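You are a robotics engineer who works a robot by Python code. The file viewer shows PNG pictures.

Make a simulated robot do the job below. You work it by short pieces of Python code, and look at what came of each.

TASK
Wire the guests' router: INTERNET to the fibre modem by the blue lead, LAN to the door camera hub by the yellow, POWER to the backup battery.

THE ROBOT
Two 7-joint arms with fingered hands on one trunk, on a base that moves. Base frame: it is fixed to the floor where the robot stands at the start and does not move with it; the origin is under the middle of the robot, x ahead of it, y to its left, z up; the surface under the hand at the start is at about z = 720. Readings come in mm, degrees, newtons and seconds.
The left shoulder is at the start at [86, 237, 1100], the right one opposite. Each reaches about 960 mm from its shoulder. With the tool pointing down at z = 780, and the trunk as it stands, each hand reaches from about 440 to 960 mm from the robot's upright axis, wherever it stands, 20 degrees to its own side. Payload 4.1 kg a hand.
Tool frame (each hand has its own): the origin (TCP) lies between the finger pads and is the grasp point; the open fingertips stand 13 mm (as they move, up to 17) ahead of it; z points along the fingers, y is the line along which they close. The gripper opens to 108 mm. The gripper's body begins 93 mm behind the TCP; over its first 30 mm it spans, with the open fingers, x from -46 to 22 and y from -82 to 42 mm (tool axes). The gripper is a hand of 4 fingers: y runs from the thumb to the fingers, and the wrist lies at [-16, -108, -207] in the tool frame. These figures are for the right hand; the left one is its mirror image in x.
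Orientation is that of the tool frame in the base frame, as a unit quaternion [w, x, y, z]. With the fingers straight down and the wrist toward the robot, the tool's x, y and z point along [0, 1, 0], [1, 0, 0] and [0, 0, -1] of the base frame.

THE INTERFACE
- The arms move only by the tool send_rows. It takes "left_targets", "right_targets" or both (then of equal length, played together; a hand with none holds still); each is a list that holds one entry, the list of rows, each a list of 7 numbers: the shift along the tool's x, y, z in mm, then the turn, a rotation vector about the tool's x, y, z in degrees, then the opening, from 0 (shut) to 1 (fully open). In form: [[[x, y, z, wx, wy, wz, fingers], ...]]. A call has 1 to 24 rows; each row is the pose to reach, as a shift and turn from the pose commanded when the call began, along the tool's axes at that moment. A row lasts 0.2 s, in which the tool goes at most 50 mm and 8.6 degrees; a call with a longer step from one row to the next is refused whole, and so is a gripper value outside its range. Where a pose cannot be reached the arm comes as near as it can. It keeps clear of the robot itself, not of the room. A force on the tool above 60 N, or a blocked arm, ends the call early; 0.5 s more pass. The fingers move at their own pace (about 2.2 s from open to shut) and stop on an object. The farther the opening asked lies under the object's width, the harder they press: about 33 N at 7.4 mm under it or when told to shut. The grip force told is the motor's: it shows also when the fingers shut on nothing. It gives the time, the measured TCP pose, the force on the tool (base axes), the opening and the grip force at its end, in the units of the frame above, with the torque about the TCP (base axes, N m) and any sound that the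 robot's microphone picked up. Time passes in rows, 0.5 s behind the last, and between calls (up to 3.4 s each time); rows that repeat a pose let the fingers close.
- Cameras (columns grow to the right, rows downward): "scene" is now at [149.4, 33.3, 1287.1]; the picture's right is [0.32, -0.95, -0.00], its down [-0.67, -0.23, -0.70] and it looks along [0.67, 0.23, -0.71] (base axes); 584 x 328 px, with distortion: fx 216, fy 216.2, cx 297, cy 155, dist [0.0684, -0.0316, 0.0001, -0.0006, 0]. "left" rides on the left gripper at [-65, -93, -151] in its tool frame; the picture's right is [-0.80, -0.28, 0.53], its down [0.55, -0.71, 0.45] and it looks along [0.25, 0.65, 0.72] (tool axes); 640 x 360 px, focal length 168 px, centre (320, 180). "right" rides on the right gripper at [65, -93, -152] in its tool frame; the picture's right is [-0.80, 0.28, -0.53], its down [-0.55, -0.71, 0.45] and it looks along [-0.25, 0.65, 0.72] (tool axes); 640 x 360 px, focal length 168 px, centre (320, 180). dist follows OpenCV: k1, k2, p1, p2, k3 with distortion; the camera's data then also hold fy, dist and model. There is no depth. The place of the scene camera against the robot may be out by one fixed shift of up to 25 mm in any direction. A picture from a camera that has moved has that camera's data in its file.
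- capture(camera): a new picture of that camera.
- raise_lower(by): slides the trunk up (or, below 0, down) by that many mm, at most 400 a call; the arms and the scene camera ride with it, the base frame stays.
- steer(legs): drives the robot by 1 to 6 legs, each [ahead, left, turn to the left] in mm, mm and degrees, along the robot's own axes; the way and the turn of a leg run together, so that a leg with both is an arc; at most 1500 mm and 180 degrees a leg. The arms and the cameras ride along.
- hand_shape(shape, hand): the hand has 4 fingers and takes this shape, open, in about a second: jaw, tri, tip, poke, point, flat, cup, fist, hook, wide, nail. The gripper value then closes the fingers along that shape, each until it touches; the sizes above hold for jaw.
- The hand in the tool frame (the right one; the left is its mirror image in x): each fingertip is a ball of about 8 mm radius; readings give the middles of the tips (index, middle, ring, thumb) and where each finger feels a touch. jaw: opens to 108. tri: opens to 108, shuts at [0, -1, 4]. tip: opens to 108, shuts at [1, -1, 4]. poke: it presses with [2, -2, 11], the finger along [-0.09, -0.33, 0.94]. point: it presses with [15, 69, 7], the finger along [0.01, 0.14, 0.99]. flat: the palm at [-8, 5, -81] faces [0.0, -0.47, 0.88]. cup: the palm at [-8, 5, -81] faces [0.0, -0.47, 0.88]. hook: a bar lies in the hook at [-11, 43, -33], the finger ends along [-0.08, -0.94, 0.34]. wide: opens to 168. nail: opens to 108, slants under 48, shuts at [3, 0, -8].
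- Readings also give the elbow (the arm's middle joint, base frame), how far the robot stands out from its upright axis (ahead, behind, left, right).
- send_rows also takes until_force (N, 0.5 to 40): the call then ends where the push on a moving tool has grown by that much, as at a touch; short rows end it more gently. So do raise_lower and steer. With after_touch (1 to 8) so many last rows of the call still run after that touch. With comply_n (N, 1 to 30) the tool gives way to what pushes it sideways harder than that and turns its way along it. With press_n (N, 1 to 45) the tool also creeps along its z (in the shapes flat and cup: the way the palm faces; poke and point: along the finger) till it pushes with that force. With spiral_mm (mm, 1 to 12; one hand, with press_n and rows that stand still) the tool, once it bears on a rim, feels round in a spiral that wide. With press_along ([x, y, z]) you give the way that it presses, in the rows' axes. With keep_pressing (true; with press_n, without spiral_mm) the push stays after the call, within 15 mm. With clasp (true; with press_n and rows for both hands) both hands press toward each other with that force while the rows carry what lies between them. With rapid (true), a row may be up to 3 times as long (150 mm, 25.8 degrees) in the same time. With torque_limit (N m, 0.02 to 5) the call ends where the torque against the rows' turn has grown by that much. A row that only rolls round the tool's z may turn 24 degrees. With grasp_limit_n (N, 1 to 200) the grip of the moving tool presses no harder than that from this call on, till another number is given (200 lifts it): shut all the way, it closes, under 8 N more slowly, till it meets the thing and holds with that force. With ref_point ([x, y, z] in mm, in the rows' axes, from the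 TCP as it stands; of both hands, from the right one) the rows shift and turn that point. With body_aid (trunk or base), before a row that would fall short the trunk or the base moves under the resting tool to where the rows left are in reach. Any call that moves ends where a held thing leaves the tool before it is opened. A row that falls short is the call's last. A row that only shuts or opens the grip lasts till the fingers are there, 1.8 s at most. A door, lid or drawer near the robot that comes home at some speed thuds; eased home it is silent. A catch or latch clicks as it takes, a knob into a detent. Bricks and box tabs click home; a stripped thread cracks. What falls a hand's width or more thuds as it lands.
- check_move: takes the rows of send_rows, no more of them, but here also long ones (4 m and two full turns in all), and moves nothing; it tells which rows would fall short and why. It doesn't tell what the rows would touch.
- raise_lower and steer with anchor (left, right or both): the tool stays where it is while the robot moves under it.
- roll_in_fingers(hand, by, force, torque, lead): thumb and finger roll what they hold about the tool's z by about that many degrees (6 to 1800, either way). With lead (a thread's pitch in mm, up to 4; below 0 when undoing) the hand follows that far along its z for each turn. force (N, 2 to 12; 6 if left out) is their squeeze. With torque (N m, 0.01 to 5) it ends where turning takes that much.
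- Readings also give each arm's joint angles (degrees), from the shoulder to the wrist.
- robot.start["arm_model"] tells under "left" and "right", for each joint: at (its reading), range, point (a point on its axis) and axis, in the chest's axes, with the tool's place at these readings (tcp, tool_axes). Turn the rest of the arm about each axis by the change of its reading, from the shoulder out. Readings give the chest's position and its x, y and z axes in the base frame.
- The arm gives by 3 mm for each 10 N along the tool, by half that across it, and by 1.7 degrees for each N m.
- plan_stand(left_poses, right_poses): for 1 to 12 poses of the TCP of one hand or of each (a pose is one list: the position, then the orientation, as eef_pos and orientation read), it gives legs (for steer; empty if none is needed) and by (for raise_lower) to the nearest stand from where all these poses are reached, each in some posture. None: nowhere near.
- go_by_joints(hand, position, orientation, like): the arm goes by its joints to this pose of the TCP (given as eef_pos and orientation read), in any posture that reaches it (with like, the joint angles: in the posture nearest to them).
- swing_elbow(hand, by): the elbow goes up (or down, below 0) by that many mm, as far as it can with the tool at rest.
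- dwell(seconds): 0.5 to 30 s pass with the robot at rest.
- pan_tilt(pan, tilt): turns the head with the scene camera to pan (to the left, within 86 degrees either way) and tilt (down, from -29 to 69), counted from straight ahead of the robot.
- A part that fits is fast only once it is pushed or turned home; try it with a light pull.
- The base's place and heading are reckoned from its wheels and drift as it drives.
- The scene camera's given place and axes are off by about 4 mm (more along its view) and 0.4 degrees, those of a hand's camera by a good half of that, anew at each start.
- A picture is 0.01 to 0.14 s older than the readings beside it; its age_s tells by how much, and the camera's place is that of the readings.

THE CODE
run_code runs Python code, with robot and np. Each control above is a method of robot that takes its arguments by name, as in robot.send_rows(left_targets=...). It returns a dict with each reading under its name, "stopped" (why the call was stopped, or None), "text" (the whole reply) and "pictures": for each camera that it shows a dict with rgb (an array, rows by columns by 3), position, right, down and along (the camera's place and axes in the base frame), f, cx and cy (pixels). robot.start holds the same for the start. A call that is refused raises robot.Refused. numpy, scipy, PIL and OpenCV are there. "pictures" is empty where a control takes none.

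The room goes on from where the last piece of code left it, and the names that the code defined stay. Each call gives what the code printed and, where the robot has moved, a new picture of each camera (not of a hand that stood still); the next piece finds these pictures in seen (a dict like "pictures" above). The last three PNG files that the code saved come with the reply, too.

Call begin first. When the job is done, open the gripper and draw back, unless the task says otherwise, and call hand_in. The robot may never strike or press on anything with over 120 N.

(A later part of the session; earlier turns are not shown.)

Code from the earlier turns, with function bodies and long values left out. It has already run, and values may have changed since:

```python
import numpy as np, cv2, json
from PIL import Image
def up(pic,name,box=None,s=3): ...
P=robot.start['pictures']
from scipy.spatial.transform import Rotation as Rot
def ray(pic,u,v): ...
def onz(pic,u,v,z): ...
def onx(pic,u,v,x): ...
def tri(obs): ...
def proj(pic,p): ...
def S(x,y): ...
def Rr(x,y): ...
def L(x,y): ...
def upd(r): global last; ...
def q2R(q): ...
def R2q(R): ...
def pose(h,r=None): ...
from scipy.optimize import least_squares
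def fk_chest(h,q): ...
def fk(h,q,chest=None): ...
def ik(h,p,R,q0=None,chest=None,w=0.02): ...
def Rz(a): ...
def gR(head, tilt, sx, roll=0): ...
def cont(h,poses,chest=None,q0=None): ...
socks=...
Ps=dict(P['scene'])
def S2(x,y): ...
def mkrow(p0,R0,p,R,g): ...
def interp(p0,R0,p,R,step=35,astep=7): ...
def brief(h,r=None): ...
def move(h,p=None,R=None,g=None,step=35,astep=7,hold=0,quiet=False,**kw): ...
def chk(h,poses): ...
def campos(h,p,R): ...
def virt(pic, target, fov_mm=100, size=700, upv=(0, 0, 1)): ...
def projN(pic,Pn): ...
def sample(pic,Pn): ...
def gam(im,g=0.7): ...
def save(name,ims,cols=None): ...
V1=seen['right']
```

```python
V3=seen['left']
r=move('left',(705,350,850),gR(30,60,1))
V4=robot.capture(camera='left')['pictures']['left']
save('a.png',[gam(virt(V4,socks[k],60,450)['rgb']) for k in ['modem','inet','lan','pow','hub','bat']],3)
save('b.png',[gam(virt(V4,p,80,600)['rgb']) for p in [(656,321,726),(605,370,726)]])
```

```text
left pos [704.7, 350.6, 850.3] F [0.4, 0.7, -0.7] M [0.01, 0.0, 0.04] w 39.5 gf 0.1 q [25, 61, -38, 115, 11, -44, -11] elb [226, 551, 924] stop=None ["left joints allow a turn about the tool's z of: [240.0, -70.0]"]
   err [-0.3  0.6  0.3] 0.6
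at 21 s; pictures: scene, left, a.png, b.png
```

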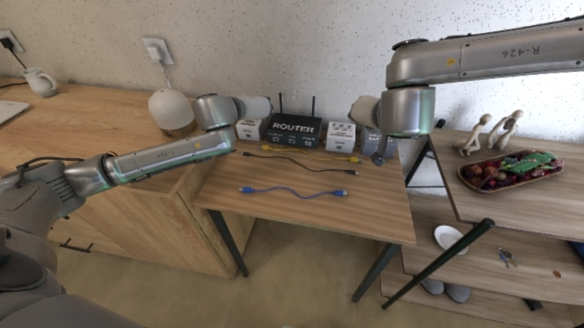

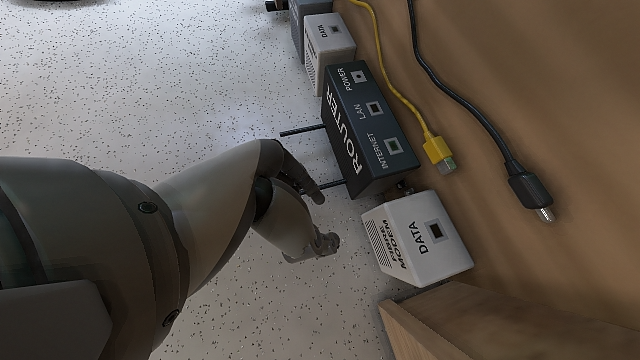

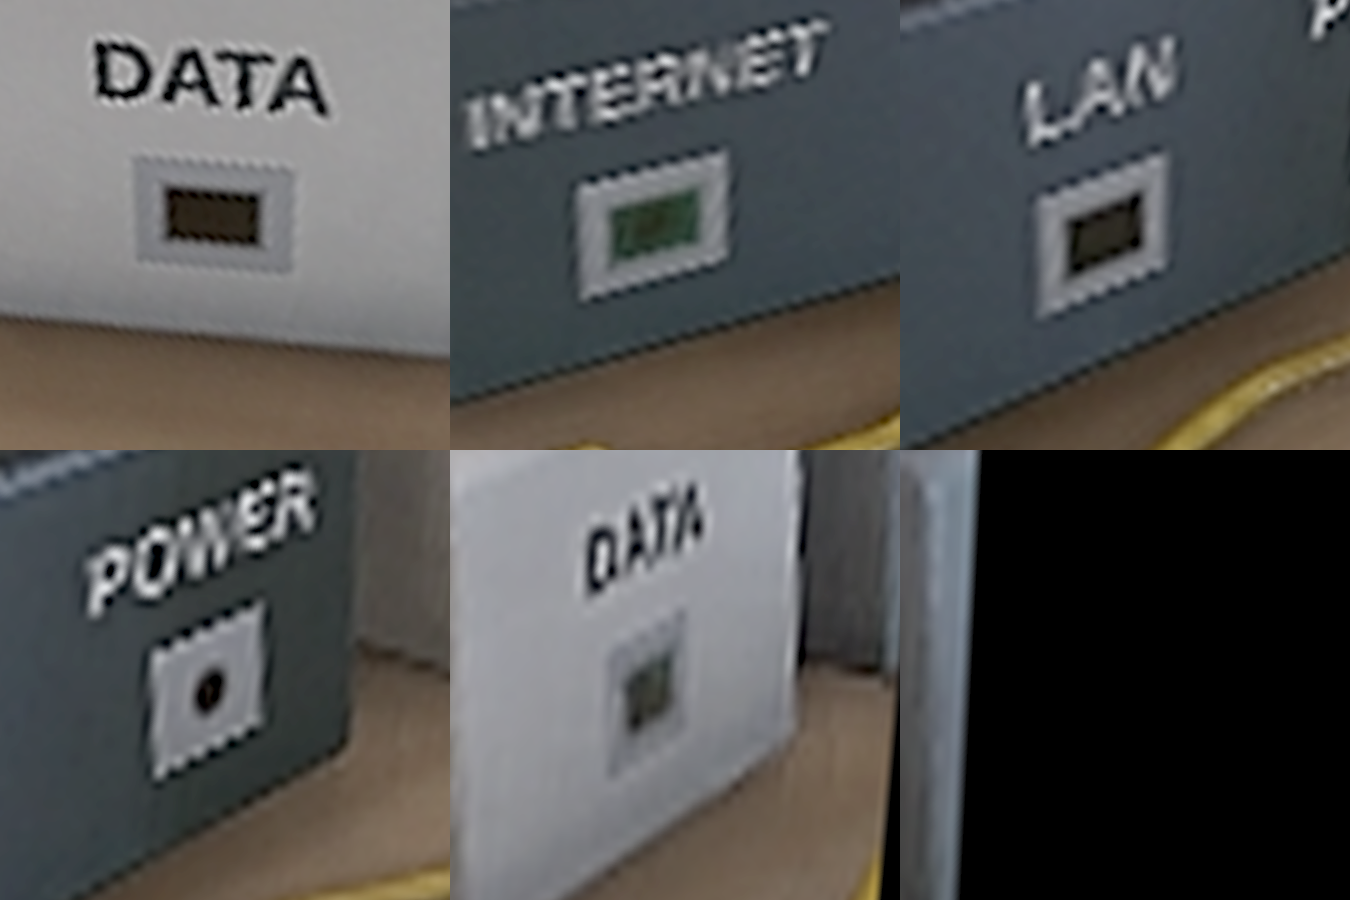

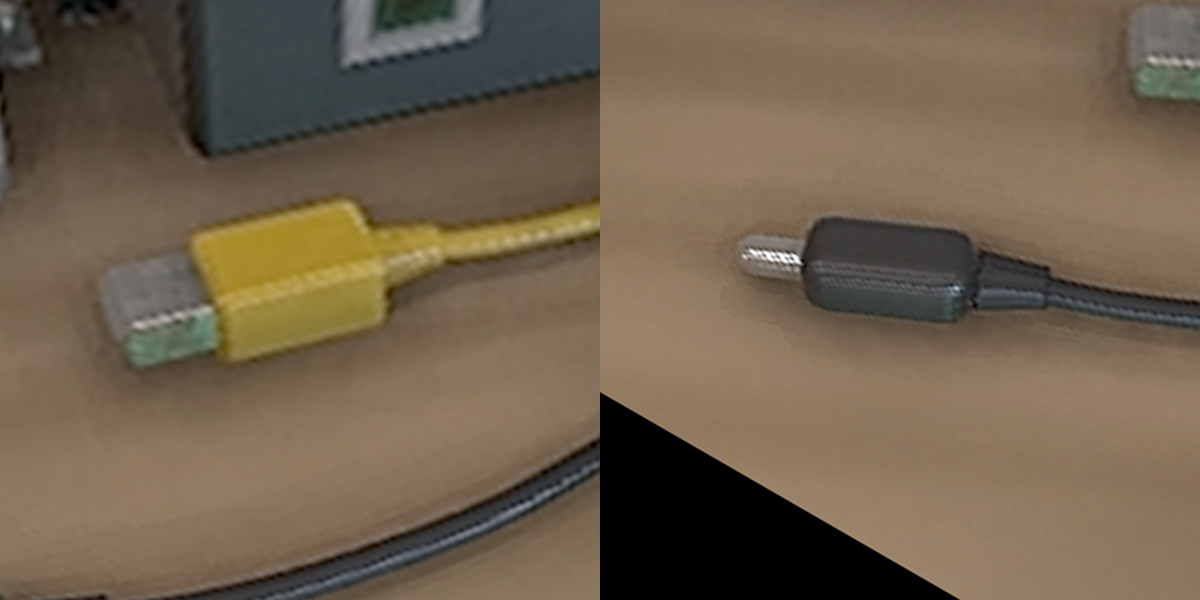

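```python
views=[]
def snap(h):
    r=robot.dwell(seconds=0.5);upd(r)
    c=robot.capture(camera=h)
    pic=c['pictures'][h]
    pic=dict(pic);pic['hand']=h;pic['tcp'],pic['Rt']=pose(h,c if h+'_eef_pos' in c else r)
    views.append(pic);return pic
c=robot.capture(camera='left');print(c.keys())
snap('left')
for p,R in [((710,250,860),gR(30,60,1)),((700,200,850),gR(10,50,1)),((660,230,840),gR(60,30,1)),((640,280,840),gR(90,0,1)),((620,330,900),gR(20,20,1))]:
    move('left',p,R,quiet=True);brief('left');snap('left')
move('left',(580,380,1000),gR(60,10,1))
snap('left')
save('a.png',[v['rgb'] for v in views],2)
```

```text
dict_keys(['stopped', 'text', 'taken', 'pictures'])
left pos [713.9, 249.3, 859.7] F [-0.8, 0.7, 0.0] M [-0.01, -0.02, 0.03] w 39.5 gf 0.1 q [33, 49, -43, 117, 5, -56, -10] elb [285, 496, 894] stop=None ["left joints allow a turn about the tool's z of: [140.0, -90.0]"]
left pos [698.3, 200.8, 850.7] F [0.1, -0.1, -0.2] M [0.02, -0.02, 0.0] w 39.5 gf 0.1 q [39, 58, -49, 118, 32, -42, -22] elb [294, 525, 951] stop=None ["left joints allow a turn about the tool's z of: [160.0, -80.0]"]
left pos [661.0, 228.1, 841.5] F [-0.6, 1.2, -0.3] M [-0.03, -0.03, -0.02] w 39.5 gf 0.1 q [40, 43, -42, 120, 20, -90, 19] elb [330, 454, 894] stop=None ["left joints allow a turn about the tool's z of: [170.0, -90.0]"]
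left pos [639.3, 280.9, 840.2] F [-0.1, 0.3, 0.3] M [-0.01, 0.02, -0.02] w 39.5 gf 0.1 q [32, 40, -20, 119, 31, -96, 42] elb [292, 457, 860] stop=None ["left joints allow a turn about the tool's z of: [220.0, -40.0]"]
left pos [620.6, 332.0, 898.0] F [0.4, -0.8, 0.2] M [-0.01, 0.0, -0.02] w 39.5 gf 0.0 q [31, 60, -11, 118, 78, -77, -32] elb [252, 547, 954] stop=None ["left joints allow a turn about the tool's z of: [180.0, -190.0]"]
left pos [580.0, 379.1, 1002.2] F [0.9, 0.3, 0.8] M [-0.02, -0.01, 0.0] w 39.5 gf 0.2 q [34, 69, -5, 126, 72, -90, 15] elb [240, 577, 1011] stop=None ["left joints allow a turn about the tool's z of: [200.0, -140.0]"]
   err [ 0.  -0.9  2.2] 0.2
at 36 s; pictures: scene, left, a.png
```

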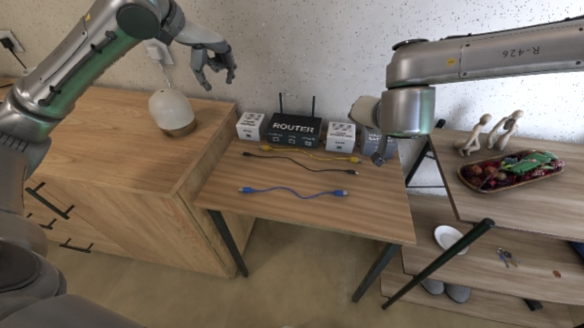

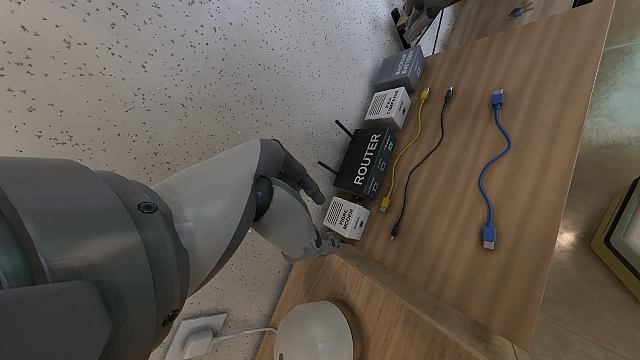

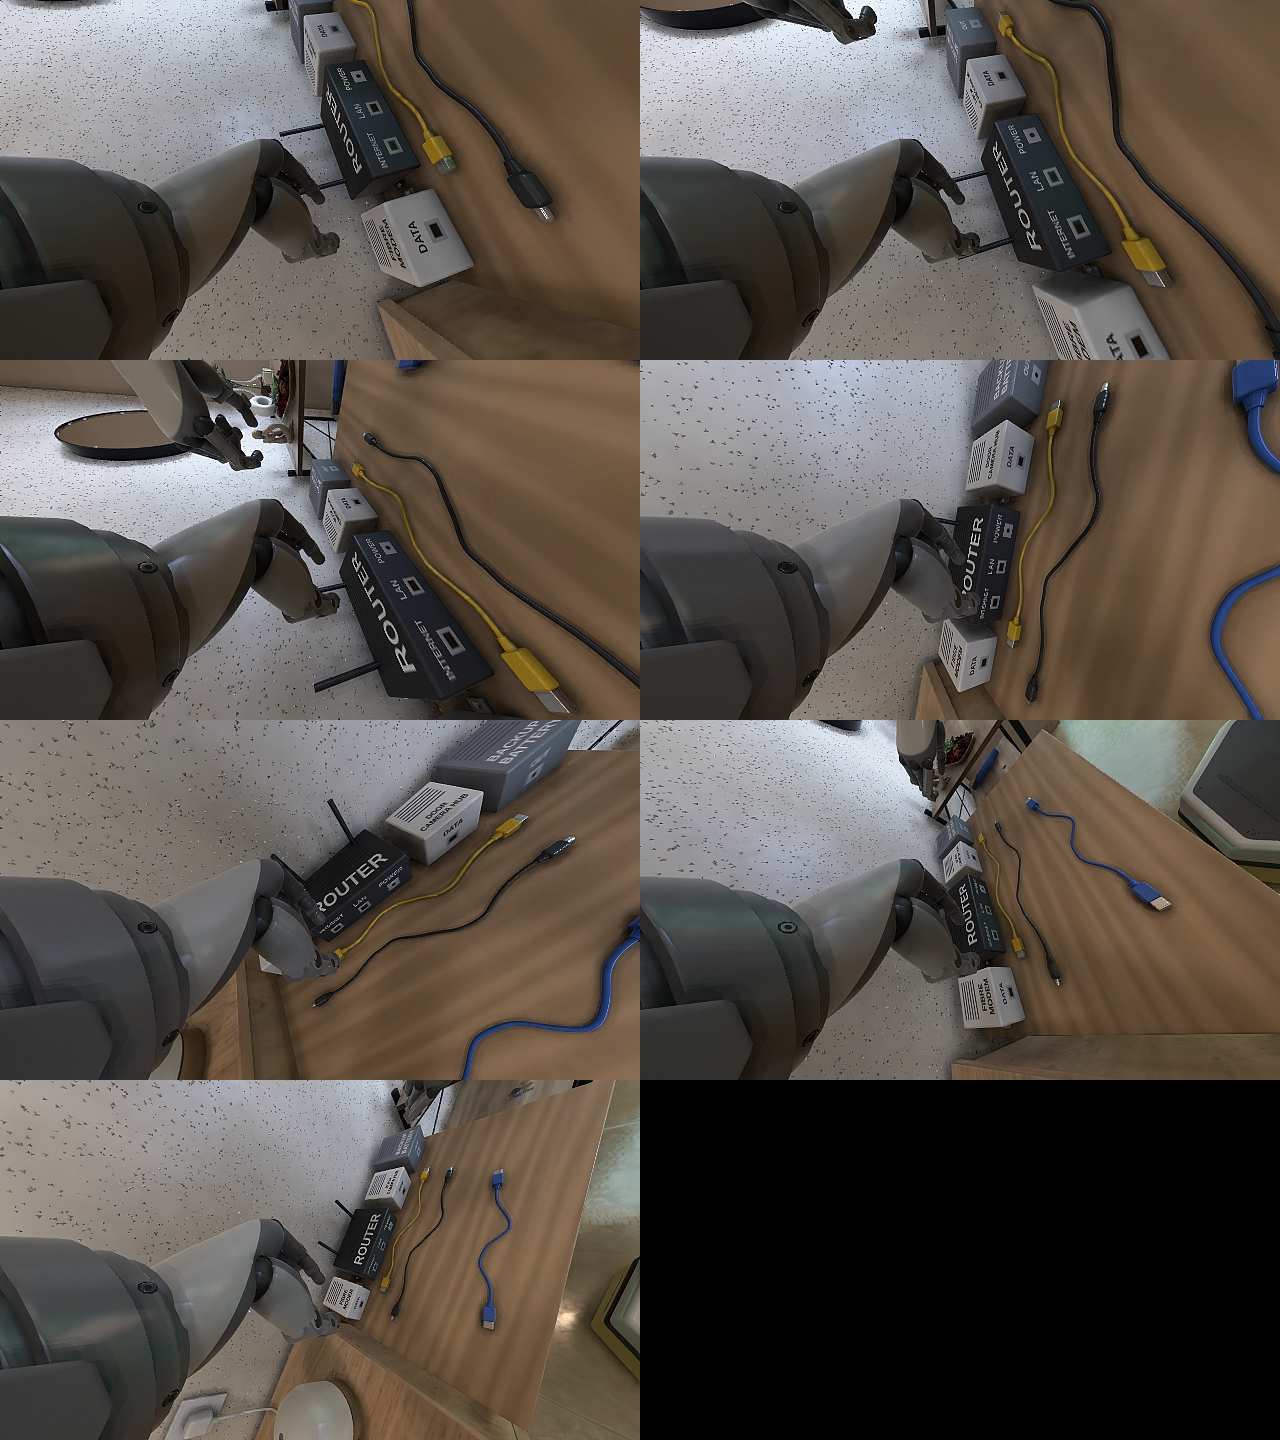

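```python
snap('right')
for p,R in [((735,-20,855),gR(-20,55,-1)),((720,120,855),gR(-20,55,-1)),((670,130,840),gR(-50,30,-1)),((650,40,840),gR(-80,0,-1)),((640,-20,880),gR(-20,20,-1))]:
    move('right',p,R,quiet=True);brief('right');snap('right')
move('right',(580,-60,980),gR(-60,10,-1))
snap('right')
save('a.png',[v['rgb'] for v in views[7:]],2)
```

```text
right pos [734.3, -20.0, 856.9] F [0.7, -0.1, 0.6] M [0.0, -0.03, 0.02] w 37.3 gf 0.0 q [95, 40, -98, 99, -156, 47, -150] elb [458, -335, 1171] stop=None ["right joints allow a turn about the tool's z of: [10.0, -30.0]"]
right pos [721.3, 122.0, 854.7] F [-0.6, 0.0, -0.3] M [-0.02, 0.03, 0.04] w 37.3 gf 0.1 q [99, 20, -97, 85, -150, 53, -148] elb [469, -204, 1170] stop=None ["right joints allow a turn about the tool's z of: [150.0, -20.0]"]
right pos [668.2, 130.4, 840.7] F [0.1, -0.3, 0.7] M [0.03, 0.03, -0.01] w 37.3 gf 0.1 q [96, 16, -88, 77, -129, 67, -136] elb [471, -181, 1153] stop=None ["right joints allow a turn about the tool's z of: [100.0, -20.0]"]
right pos [649.1, 38.4, 839.4] F [0.2, -1.2, -0.1] M [0.04, 0.01, 0.01] w 37.3 gf 0.0 q [87, 34, -80, 90, -123, 68, -108] elb [465, -315, 1125] stop=None ["right joints allow a turn about the tool's z of: [130.0, -40.0]"]
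right pos [642.2, -20.8, 881.2] F [0.0, -0.2, 0.0] M [0.01, 0.0, -0.01] w 37.3 gf 0.1 q [130, 28, -144, 96, -108, -6, -136] elb [393, -211, 1357] stop=None ["right joints allow a turn about the tool's z of: [0.0, 0.0]"]
right pos [578.6, -58.6, 980.2] F [-0.5, -0.8, 0.2] M [-0.01, -0.04, 0.04] w 37.3 gf 0.0 q [143, 40, -141, 109, -84, 19, -124] elb [320, -269, 1432] stop=None ["right joints allow a turn about the tool's z of: [90.0, -20.0]"]
   err [-1.4  1.4  0.2] 0.4
at 50 s; pictures: scene, right, a.png
```

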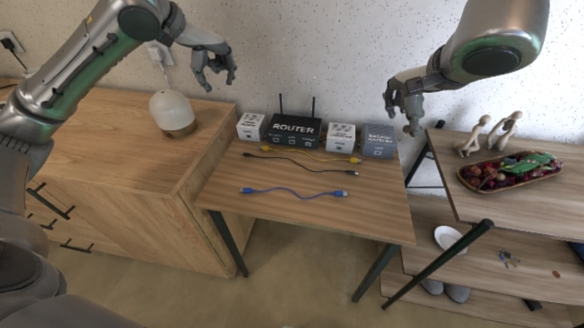

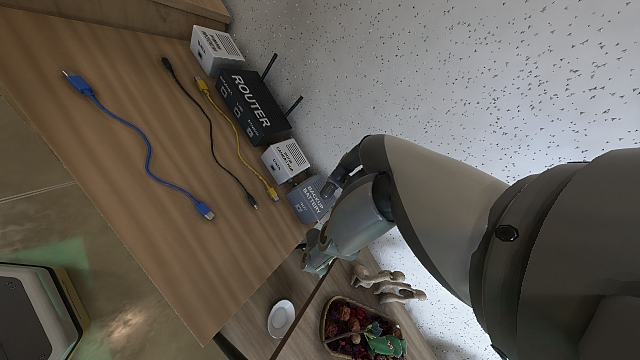

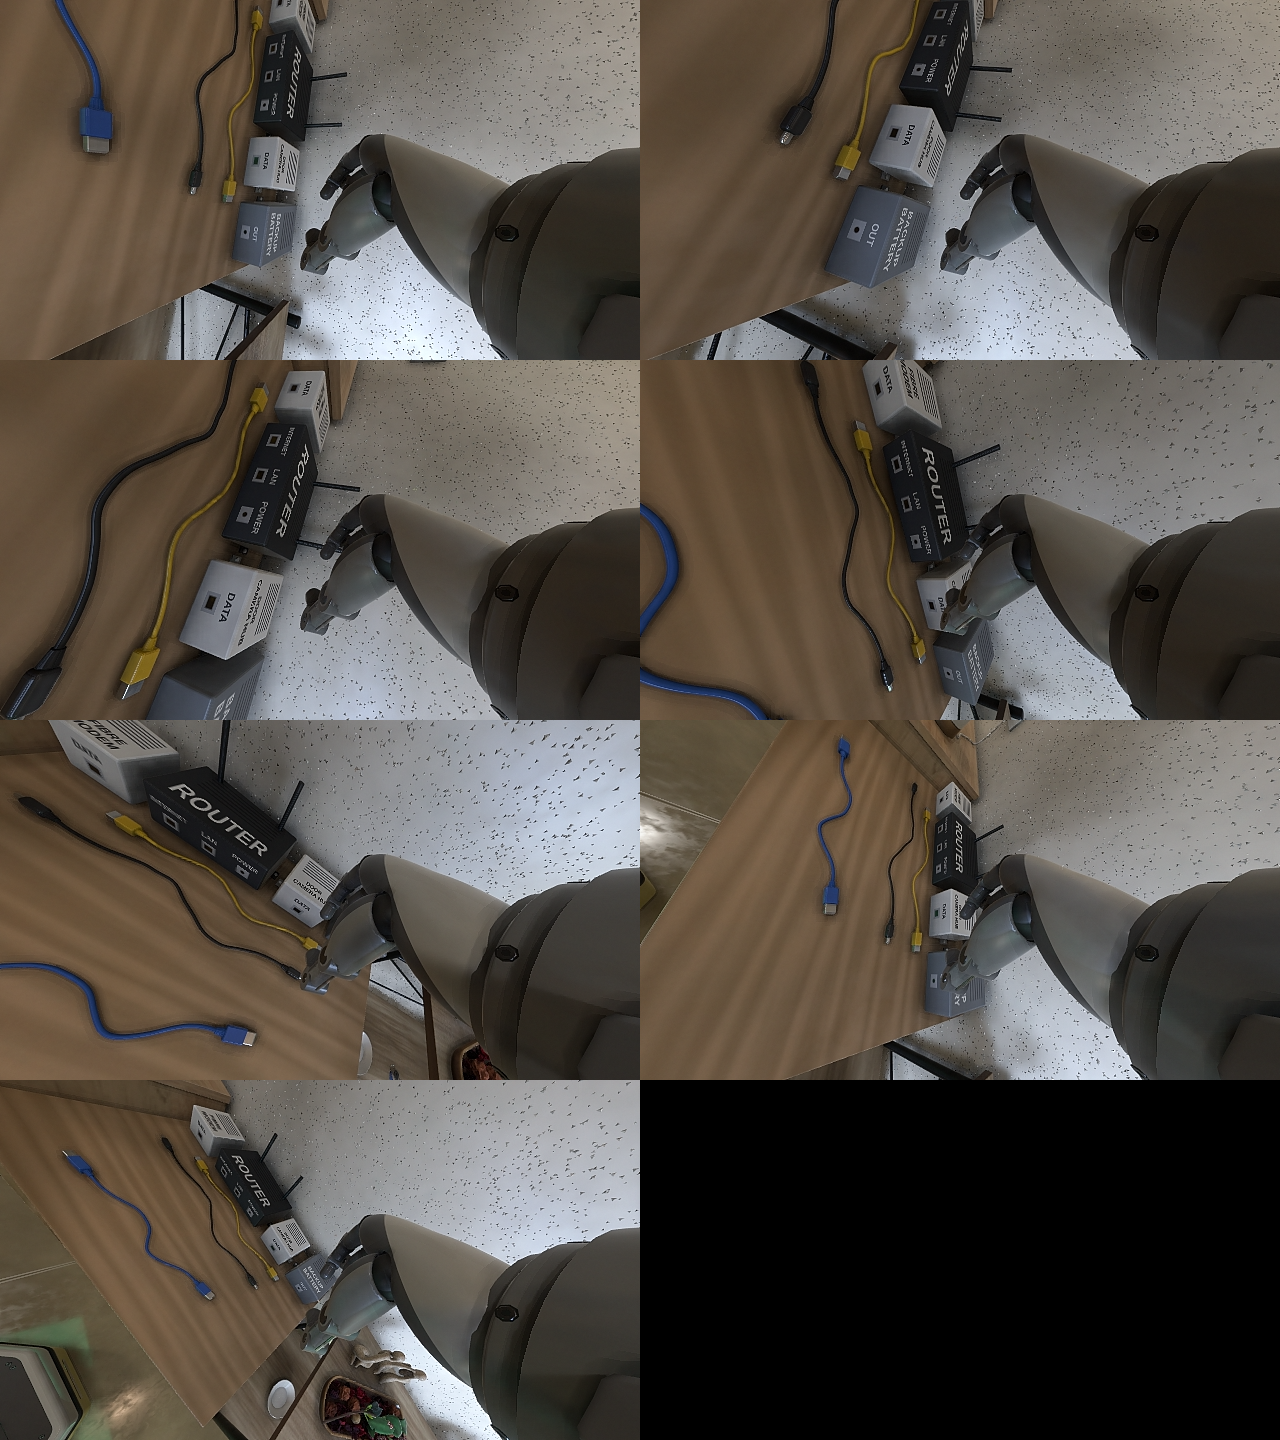

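```python
TH=8.2
U=Rz(TH)@[1,0,0.];Vv=Rz(TH)@[0,1,0.];Z=np.array([0,0,1.])
def ortho(pic,c,ax,ay,half=(20,20),res=0.2):
    xs=np.arange(-half[0],half[0]+1e-6,res);ys=np.arange(-half[1],half[1]+1e-6,res)
    xx,yy=np.meshgrid(xs,ys)
    return sample(pic,np.array(c,float)+xx[...,None]*np.array(ax)+yy[...,None]*np.array(ay))
def face(pic,c,half=(20,20),res=0.2): return ortho(pic,c,-Vv,-Z,half,res)
names=list(socks)
def findsock(pic,n,c):
    im=face(pic,c).astype(np.float32).mean(2)
    xs=np.arange(-9,9.01,0.2);ys=np.arange(-7,7.01,0.2);xx,yy=np.meshgrid(xs,ys)
    if n in('pow','bat'):
        xx,yy=np.meshgrid(np.arange(-6.4,6.41,.2),np.arange(-6.4,6.41,.2));t=(np.hypot(xx,yy)>3.1)
    else: t=(abs(xx)>6.6)|(abs(yy)>4.3)
    t=cv2.GaussianBlur(t.astype(np.float32),(0,0),3)
    m=cv2.matchTemplate(im,t,cv2.TM_CCOEFF_NORMED)
    cy,cx=(np.array(m.shape)-1)//2
    w=25;sub=m[cy-w:cy+w+1,cx-w:cx+w+1];j,i=np.unravel_index(sub.argmax(),sub.shape)
    dx,dy=(i-w)*.2,(j-w)*.2
    return np.array(c)-Vv*dx-Z*dy,sub.max(),dx,dy
tiles=[];obs=[]
for vi,v in enumerate(views):
    for n in names:
        p,s,dx,dy=findsock(v,n,socks[n])
        im=gam(face(v,socks[n]))[30:170,20:180].copy()
        cv2.drawMarker(im,(int(80+dx*5),int(70+dy*5)),(255,0,0),cv2.MARKER_CROSS,10)
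        cv2.putText(im,f'{vi} {s:.2f}',(2,12),0,0.45,(255,255,0))
        tiles.append(im);obs.append((vi,n,proj(v,p),s))
save('a.png',tiles[:42],6);save('b.png',tiles[42:],6)
```

```text
at 50 s; pictures: a.png, b.png
```

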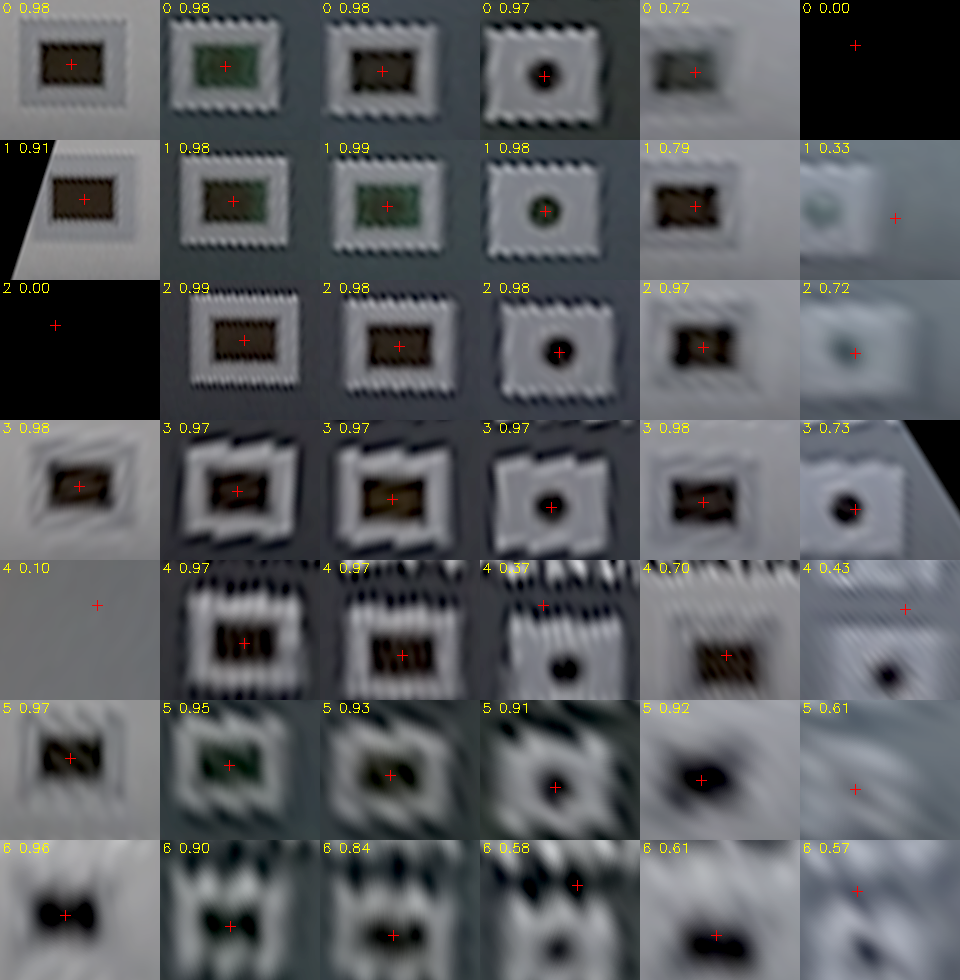

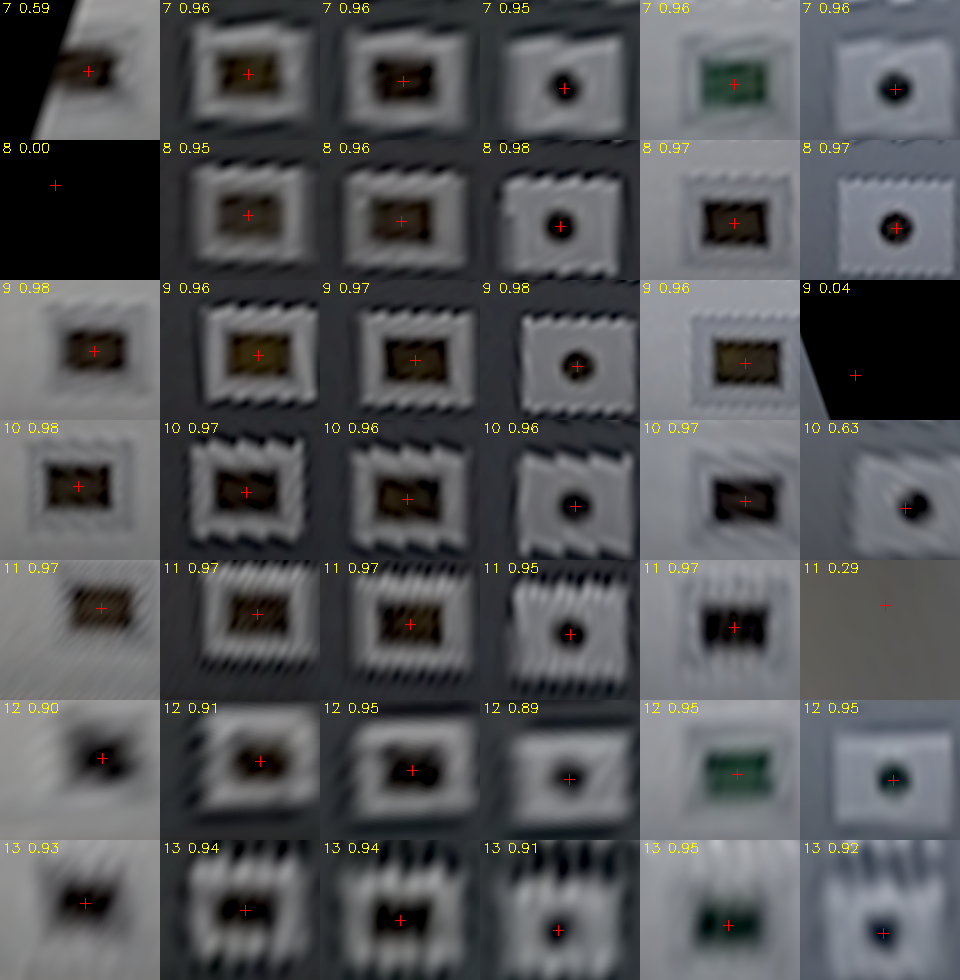

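```python
def camR(pic): return np.c_[pic['right'],pic['down'],pic['along']]
def corr(pic,c):
    R=camR(pic);p=dict(pic)
    p['position']=np.array(pic['position'])+R@c[:3]
    R2=R@Rot.from_rotvec(np.radians(c[3:6])).as_matrix()
    p['right'],p['down'],p['along']=R2.T
    if len(c)>6: p['f']=pic['f']*(1+c[6])
    return p
def runBA(obs,sig_t=0.3,sig_r=0.08):
    nv=len(views)
    def unpack(x): return x[:18].reshape(6,3),{'left':x[18:25],'right':x[25:32]},x[32:].reshape(nv,6)
    def f(x):
        X,C,D=unpack(x);res=[]
        cv=[corr(corr(v,C[v['hand']]),D[i]) for i,v in enumerate(views)]
        for vi,n,uv,s in obs: res+=list((proj(cv[vi],X[names.index(n)])-uv)/0.2)
        for h in C: res+=list(C[h][:3]/2.0)+list(C[h][3:6]/0.25)+[C[h][6]/0.004]
        res+=list((D[:,:3]/sig_t).ravel())+list((D[:,3:]/sig_r).ravel())
        return np.array(res)
    x0=np.r_[np.array([socks[n] for n in names],float).ravel(),np.zeros(14+6*nv)]
    s=least_squares(f,x0,loss='soft_l1',x_scale='jac')
    X,C,D=unpack(s.x)
    print('rms px',np.sqrt(np.mean((s.fun[:2*len(obs)]*.2)**2)),'D rms',D[:,:3].std(),D[:,3:].std())
    cov=np.linalg.inv(s.jac.T@s.jac);print('sd',np.sqrt(np.diag(cov))[:32])
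    return X,C,D
X,CAL,D=runBA([o for o in obs if o[3]>0.93])
print(X,CAL)
for it in range(1):
    socks={n:X[i] for i,n in enumerate(names)}
    obs=[]
    for vi,v in enumerate(views):
        vc=corr(v,CAL[v['hand']])
        for n in names:
            p,s,dx,dy=findsock(vc,n,socks[n]);obs.append((vi,n,proj(vc,p),s))
    X,CAL,D=runBA([o for o in obs if o[3]>0.93]);print(X,CAL);print(D)
socks={n:X[i] for i,n in enumerate(names)}
print([ (n,round(socks[n]@U,1),round(socks[n]@Vv,1)) for n in names])
```

```text
rms px 0.05712189489542136 D rms 0.15243765476531748 0.06202342705839875
sd [0.7  0.73 0.92 0.55 0.51 0.76 0.51 0.46 0.7  0.52 0.47 0.68 0.64 0.59 0.7  2.41 0.81 2.16 0.95 0.72 1.08 0.12 0.16 0.14 0.   0.73 0.71 1.12 0.11 0.12 0.12
 0.  ]
[[682.15 396.78 743.2 ]
 [695.74 292.81 743.32]
 [703.38 233.36 743.45]
 [711.1  173.72 743.53]
 [725.19  64.91 743.66]
 [741.91 -64.56 743.8 ]] {'left': array([-1.16, -2.05, -1.34,  0.17, -0.08, -0.19, -0.  ]), 'right': array([ 0.31, -0.88,  3.42,  0.01, -0.07, -0.11,  0.  ])}
rms px 0.058198718167289644 D rms 0.16790076456130257 0.06596626556361304
sd [0.71 0.66 0.88 0.55 0.49 0.73 0.51 0.46 0.67 0.5  0.46 0.65 0.57 0.56 0.67 0.82 0.76 0.85 0.79 0.64 1.04 0.11 0.12 0.12 0.   0.75 0.68 1.11 0.1  0.12 0.12
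 0.  ]
[[682.23 396.92 743.12]
 [695.74 292.86 743.28]
 [703.35 233.38 743.43]
 [710.93 173.78 743.66]
 [724.85  64.9  743.93]
 [741.78 -64.14 743.87]] {'left': array([-1.63, -1.74, -1.23,  0.22, -0.01, -0.25, -0.01]), 'right': array([ 0.59, -0.78,  3.52,  0.05, -0.15, -0.09,  0.  ])}
[[-0.05  0.14  0.16 -0.06 -0.02  0.04]
 [-0.08 -0.66  0.07  0.08 -0.03 -0.05]
 [ 0.14  0.2   0.05 -0.09  0.04  0.02]
 [ 0.1  -0.08 -0.22  0.19  0.08 -0.02]
 [ 0.05 -0.05 -0.1   0.02  0.04 -0.04]
 [-0.08  0.12 -0.04 -0.07 -0.03  0.02]
 [-0.1  -0.04  0.03  0.02 -0.07  0.01]
 [ 0.07 -0.05  0.06  0.02  0.04 -0.  ]
 [ 0.06 -0.2   0.13  0.02  0.02  0.01]
 [ 0.09 -0.22 -0.22  0.13  0.01  0.04]
 [-0.16  0.05  0.37 -0.01 -0.03 -0.01]
 [-0.17  0.32 -0.12 -0.1  -0.25 -0.04]
 [-0.04  0.08 -0.07 -0.04 -0.02  0.  ]
 [ 0.12  0.03 -0.02  0.01  0.05 -0.  ]]
[('modem', np.float64(731.9), np.float64(295.6)), ('inet', np.float64(730.4), np.float64(190.6)), ('lan', np.float64(729.4), np.float64(130.7)), ('pow', np.float64(728.4), np.float64(70.6)), ('hub', np.float64(726.7), np.float64(-39.2)), ('bat', np.float64(725.0), np.float64(-169.3))]
at 50 s; pictures: none, as the robot has not moved
```

```python
TH=7.36
U=Rz(TH)@[1,0,0.];Vv=Rz(TH)@[0,1,0.]
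O=np.array([*socks['lan'][:2],0.])
def T(u,v,z): return O+U*u+Vv*v+Z*z     # table frame: u=0 at the device faces, v=0 at LAN
def Ti(p): d=np.array(p,float)-O;return np.array([d@U,d@Vv,d[2]])
for n in names: print(n,Ti(socks[n]))
def cal(pic,h=None):
    h=h or pic.get('hand')
    return corr(pic,CAL[h])
def topmap(pic,u0=-330,u1=60,v0=-380,v1=260,z=724,res=0.5,grid=50,g=0.7):
    us=np.arange(u1,u0,-res);vs=np.arange(v1,v0,-res);vv,uu=np.meshgrid(vs,us)
    im=gam(sample(pic,O+uu[...,None]*U+vv[...,None]*Vv+Z*z),g).copy()
    if grid:
        ov=im.copy()
        for u in np.arange(np.ceil(u0/grid)*grid,u1,grid):
            y=int(round((u1-u)/res));cv2.line(ov,(0,y),(im.shape[1],y),(255,255,255),1);cv2.putText(im,f'{u:.0f}',(2,y-2),0,0.45,(255,255,0));cv2.putText(ov,f'{u:.0f}',(2,y-2),0,0.45,(255,255,0))
        for v in np.arange(np.ceil(v0/grid)*grid,v1,grid):
            x=int(round((v1-v)/res));cv2.line(ov,(x,0),(x,im.shape[0]),(255,255,255),1);cv2.putText(im,f'{v:.0f}',(x+2,12),0,0.45,(255,255,0));cv2.putText(ov,f'{v:.0f}',(x+2,12),0,0.45,(255,255,0))
        im=cv2.addWeighted(im,0.75,ov,0.25,0)
    return im
save('a.png',topmap(cal(views[6])));save('b.png',topmap(cal(views[13])))
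```

```text
modem [  0.01 164.9  743.12]
inet [  0.07  59.97 743.28]
lan [  0.     0.   743.43]
pow [ -0.12 -60.08 743.66]
hub [  -0.26 -169.85  743.93]
bat [   0.01 -299.99  743.87]
at 50 s; pictures: a.png, b.png
```

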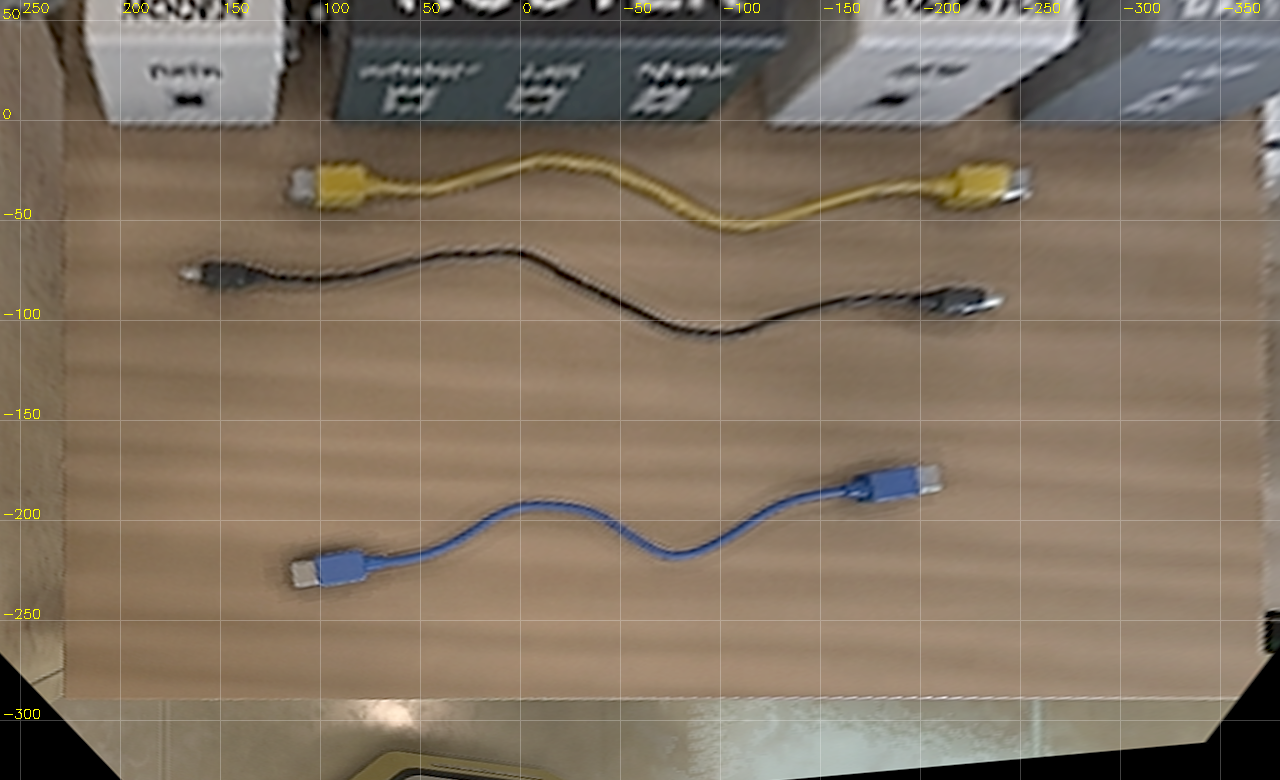

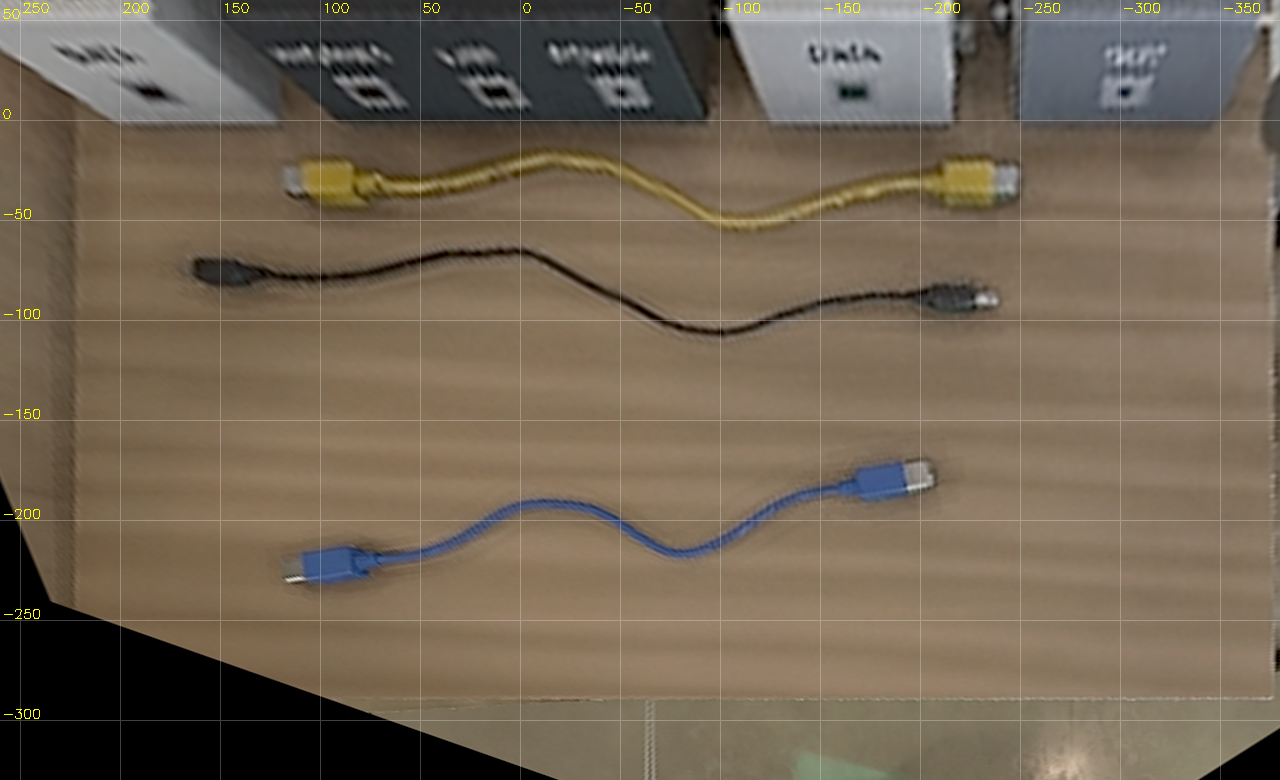

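```python
v6=cal(views[6])
save('a.png',[topmap(v6,-150,100,200,480,z=800,res=0.5),topmap(cal(P['left'],'left'),-150,100,200,480,z=800,res=0.5),topmap(Ps,-150,100,200,480,z=800,res=0.5)])
# small hole on the diffuser top
print(Ti(tri([(Ps,100+250/4,60+127/4),(cal(P['left'],'left'),220+227/4,160+461/4)])[0]))
def vt(i,p,fov=60,size=450): return virt(cal(views[i]),p,fov,size)
Y=T(-32,92,728);K=T(-76,148,727)
vv=[vt(0,Y),vt(1,Y),vt(2,Y),vt(0,K),vt(8,T(-90,-217,727)),vt(9,T(-31,-228,728))]
save('b.png',[gam(v['rgb']) for v in vv],3)
```

```text
[-68.81 373.92 934.2 ]
at 50 s; pictures: a.png, b.png
```

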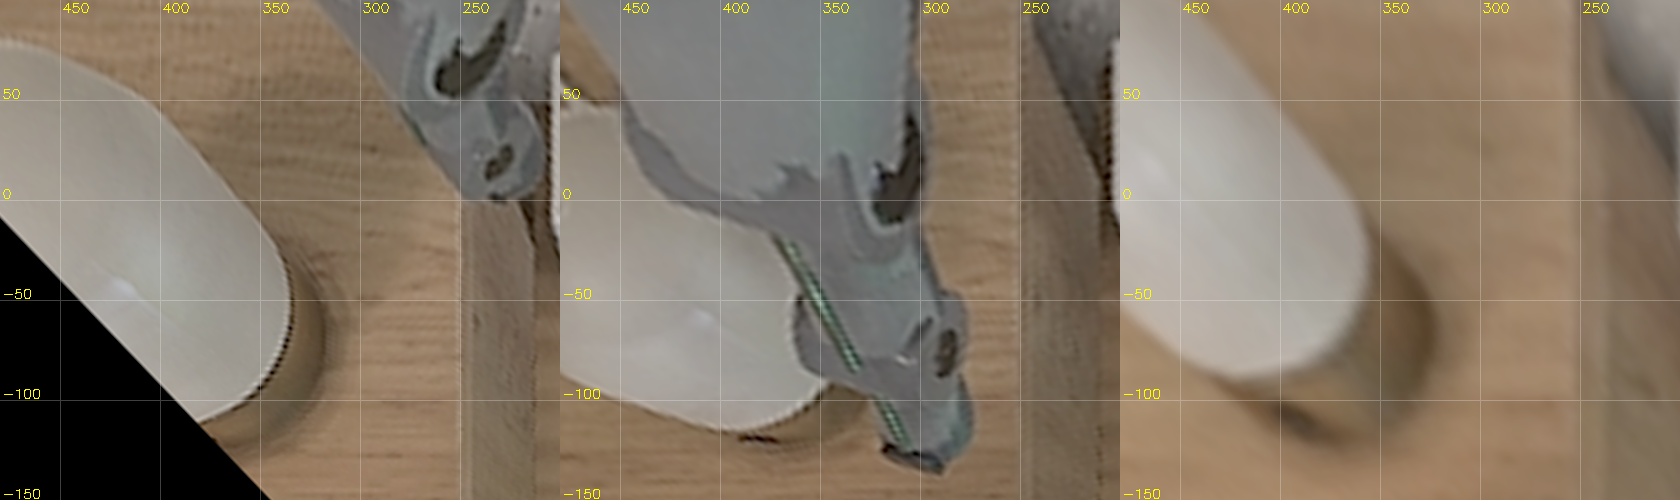

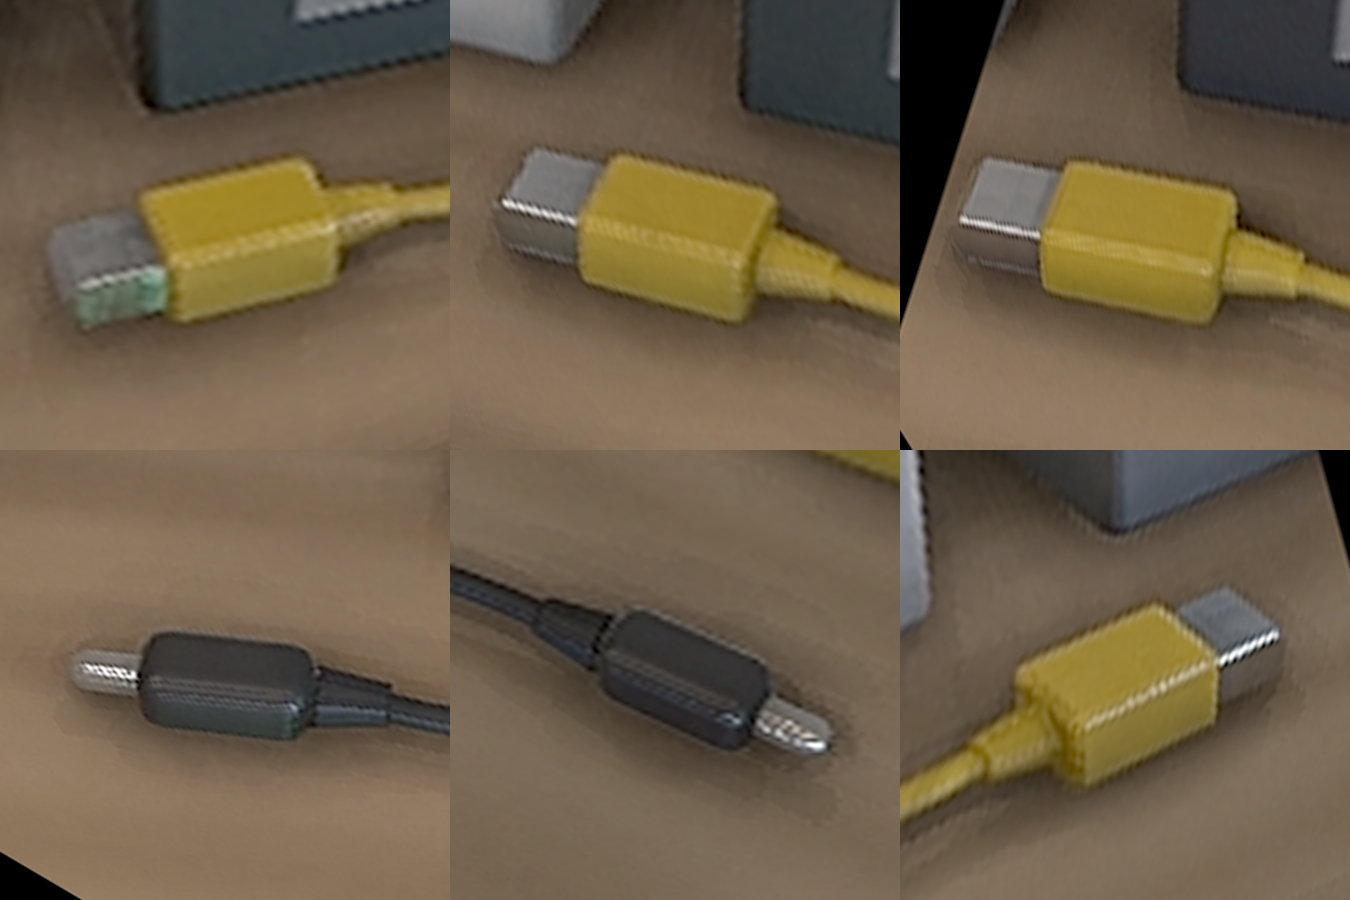

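```python
c={'ff':[(142,190),(162,153),(166,160)],'rf':[(305,155),(330,192),(338,188)],'rn':[(335,217),(303,262),(320,268)],'fn':[(170,255),(128,222),(141,238)],'bfn':[(175,322),(132,283),(144,293)],'brn':[(338,280),(298,324),(315,326)],
'tipfar':[(48,228),(82,149),(81,157)],'tipnear':[(72,288),(46,202),(57,217)],'tipbot':[(80,331),(52,248),(63,258)]}
for k,l in c.items():
    p,e=tri([(vv[i],*l[i]) for i in range(3)]);print(k,Ti(p),e)
def plug_edges(kind):
    # plug frame: x along the plug to the tip, origin at the body's middle
    Lb,W,H,Lt,w,hh=PD[kind]
    def box(x0,x1,w,h):
        c=[np.array([x,y,z]) for x in(x0,x1) for y in(-w/2,w/2) for z in(-h/2,h/2)]
        return [(c[i],c[j]) for i in range(8) for j in range(i) if bin(i^j).count('1')==1]
    return box(-Lb/2,Lb/2,W,H)+box(Lb/2,Lb/2+Lt,w,hh)
PD={'net':(23,16,12,12,12.5,8),'dc':(22,11,10,10,5.5,5.5)}
def overlay(v,p,R,kind,col=(255,0,0),im=None):
    im=gam(v['rgb']).copy() if im is None else im
    for a,b in plug_edges(kind):
        A=proj(v,p+R@a);B=proj(v,p+R@b)
        cv2.line(im,tuple((A*16).astype(int)),tuple((B*16).astype(int)),col,1,cv2.LINE_AA,4)
    return im
```

```text
ff [-27.81 102.03 733.8 ] [0.2, 0.6, 0.7]
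rf [-26.36  78.85 732.8 ] [0.6, 0.6, 0.7]
rn [-38.    78.54 730.9 ] [0.2, 0.7, 0.9]
fn [-40.36 101.63 732.8 ] [0.5, 0.6, 0.9]
bfn [-40.67 101.57 721.3 ] [0.2, 0.6, 0.7]
brn [-39.83  78.37 721.  ] [0.2, 0.7, 0.8]
tipfar [-26.48 114.66 729.4 ] [0.3, 0.6, 0.7]
tipnear [-38.32 114.28 730.  ] [0.4, 0.8, 1.0]
tipbot [-38.77 113.93 722.  ] [0.3, 0.8, 0.9]
at 50 s; pictures: none, as the robot has not moved
```

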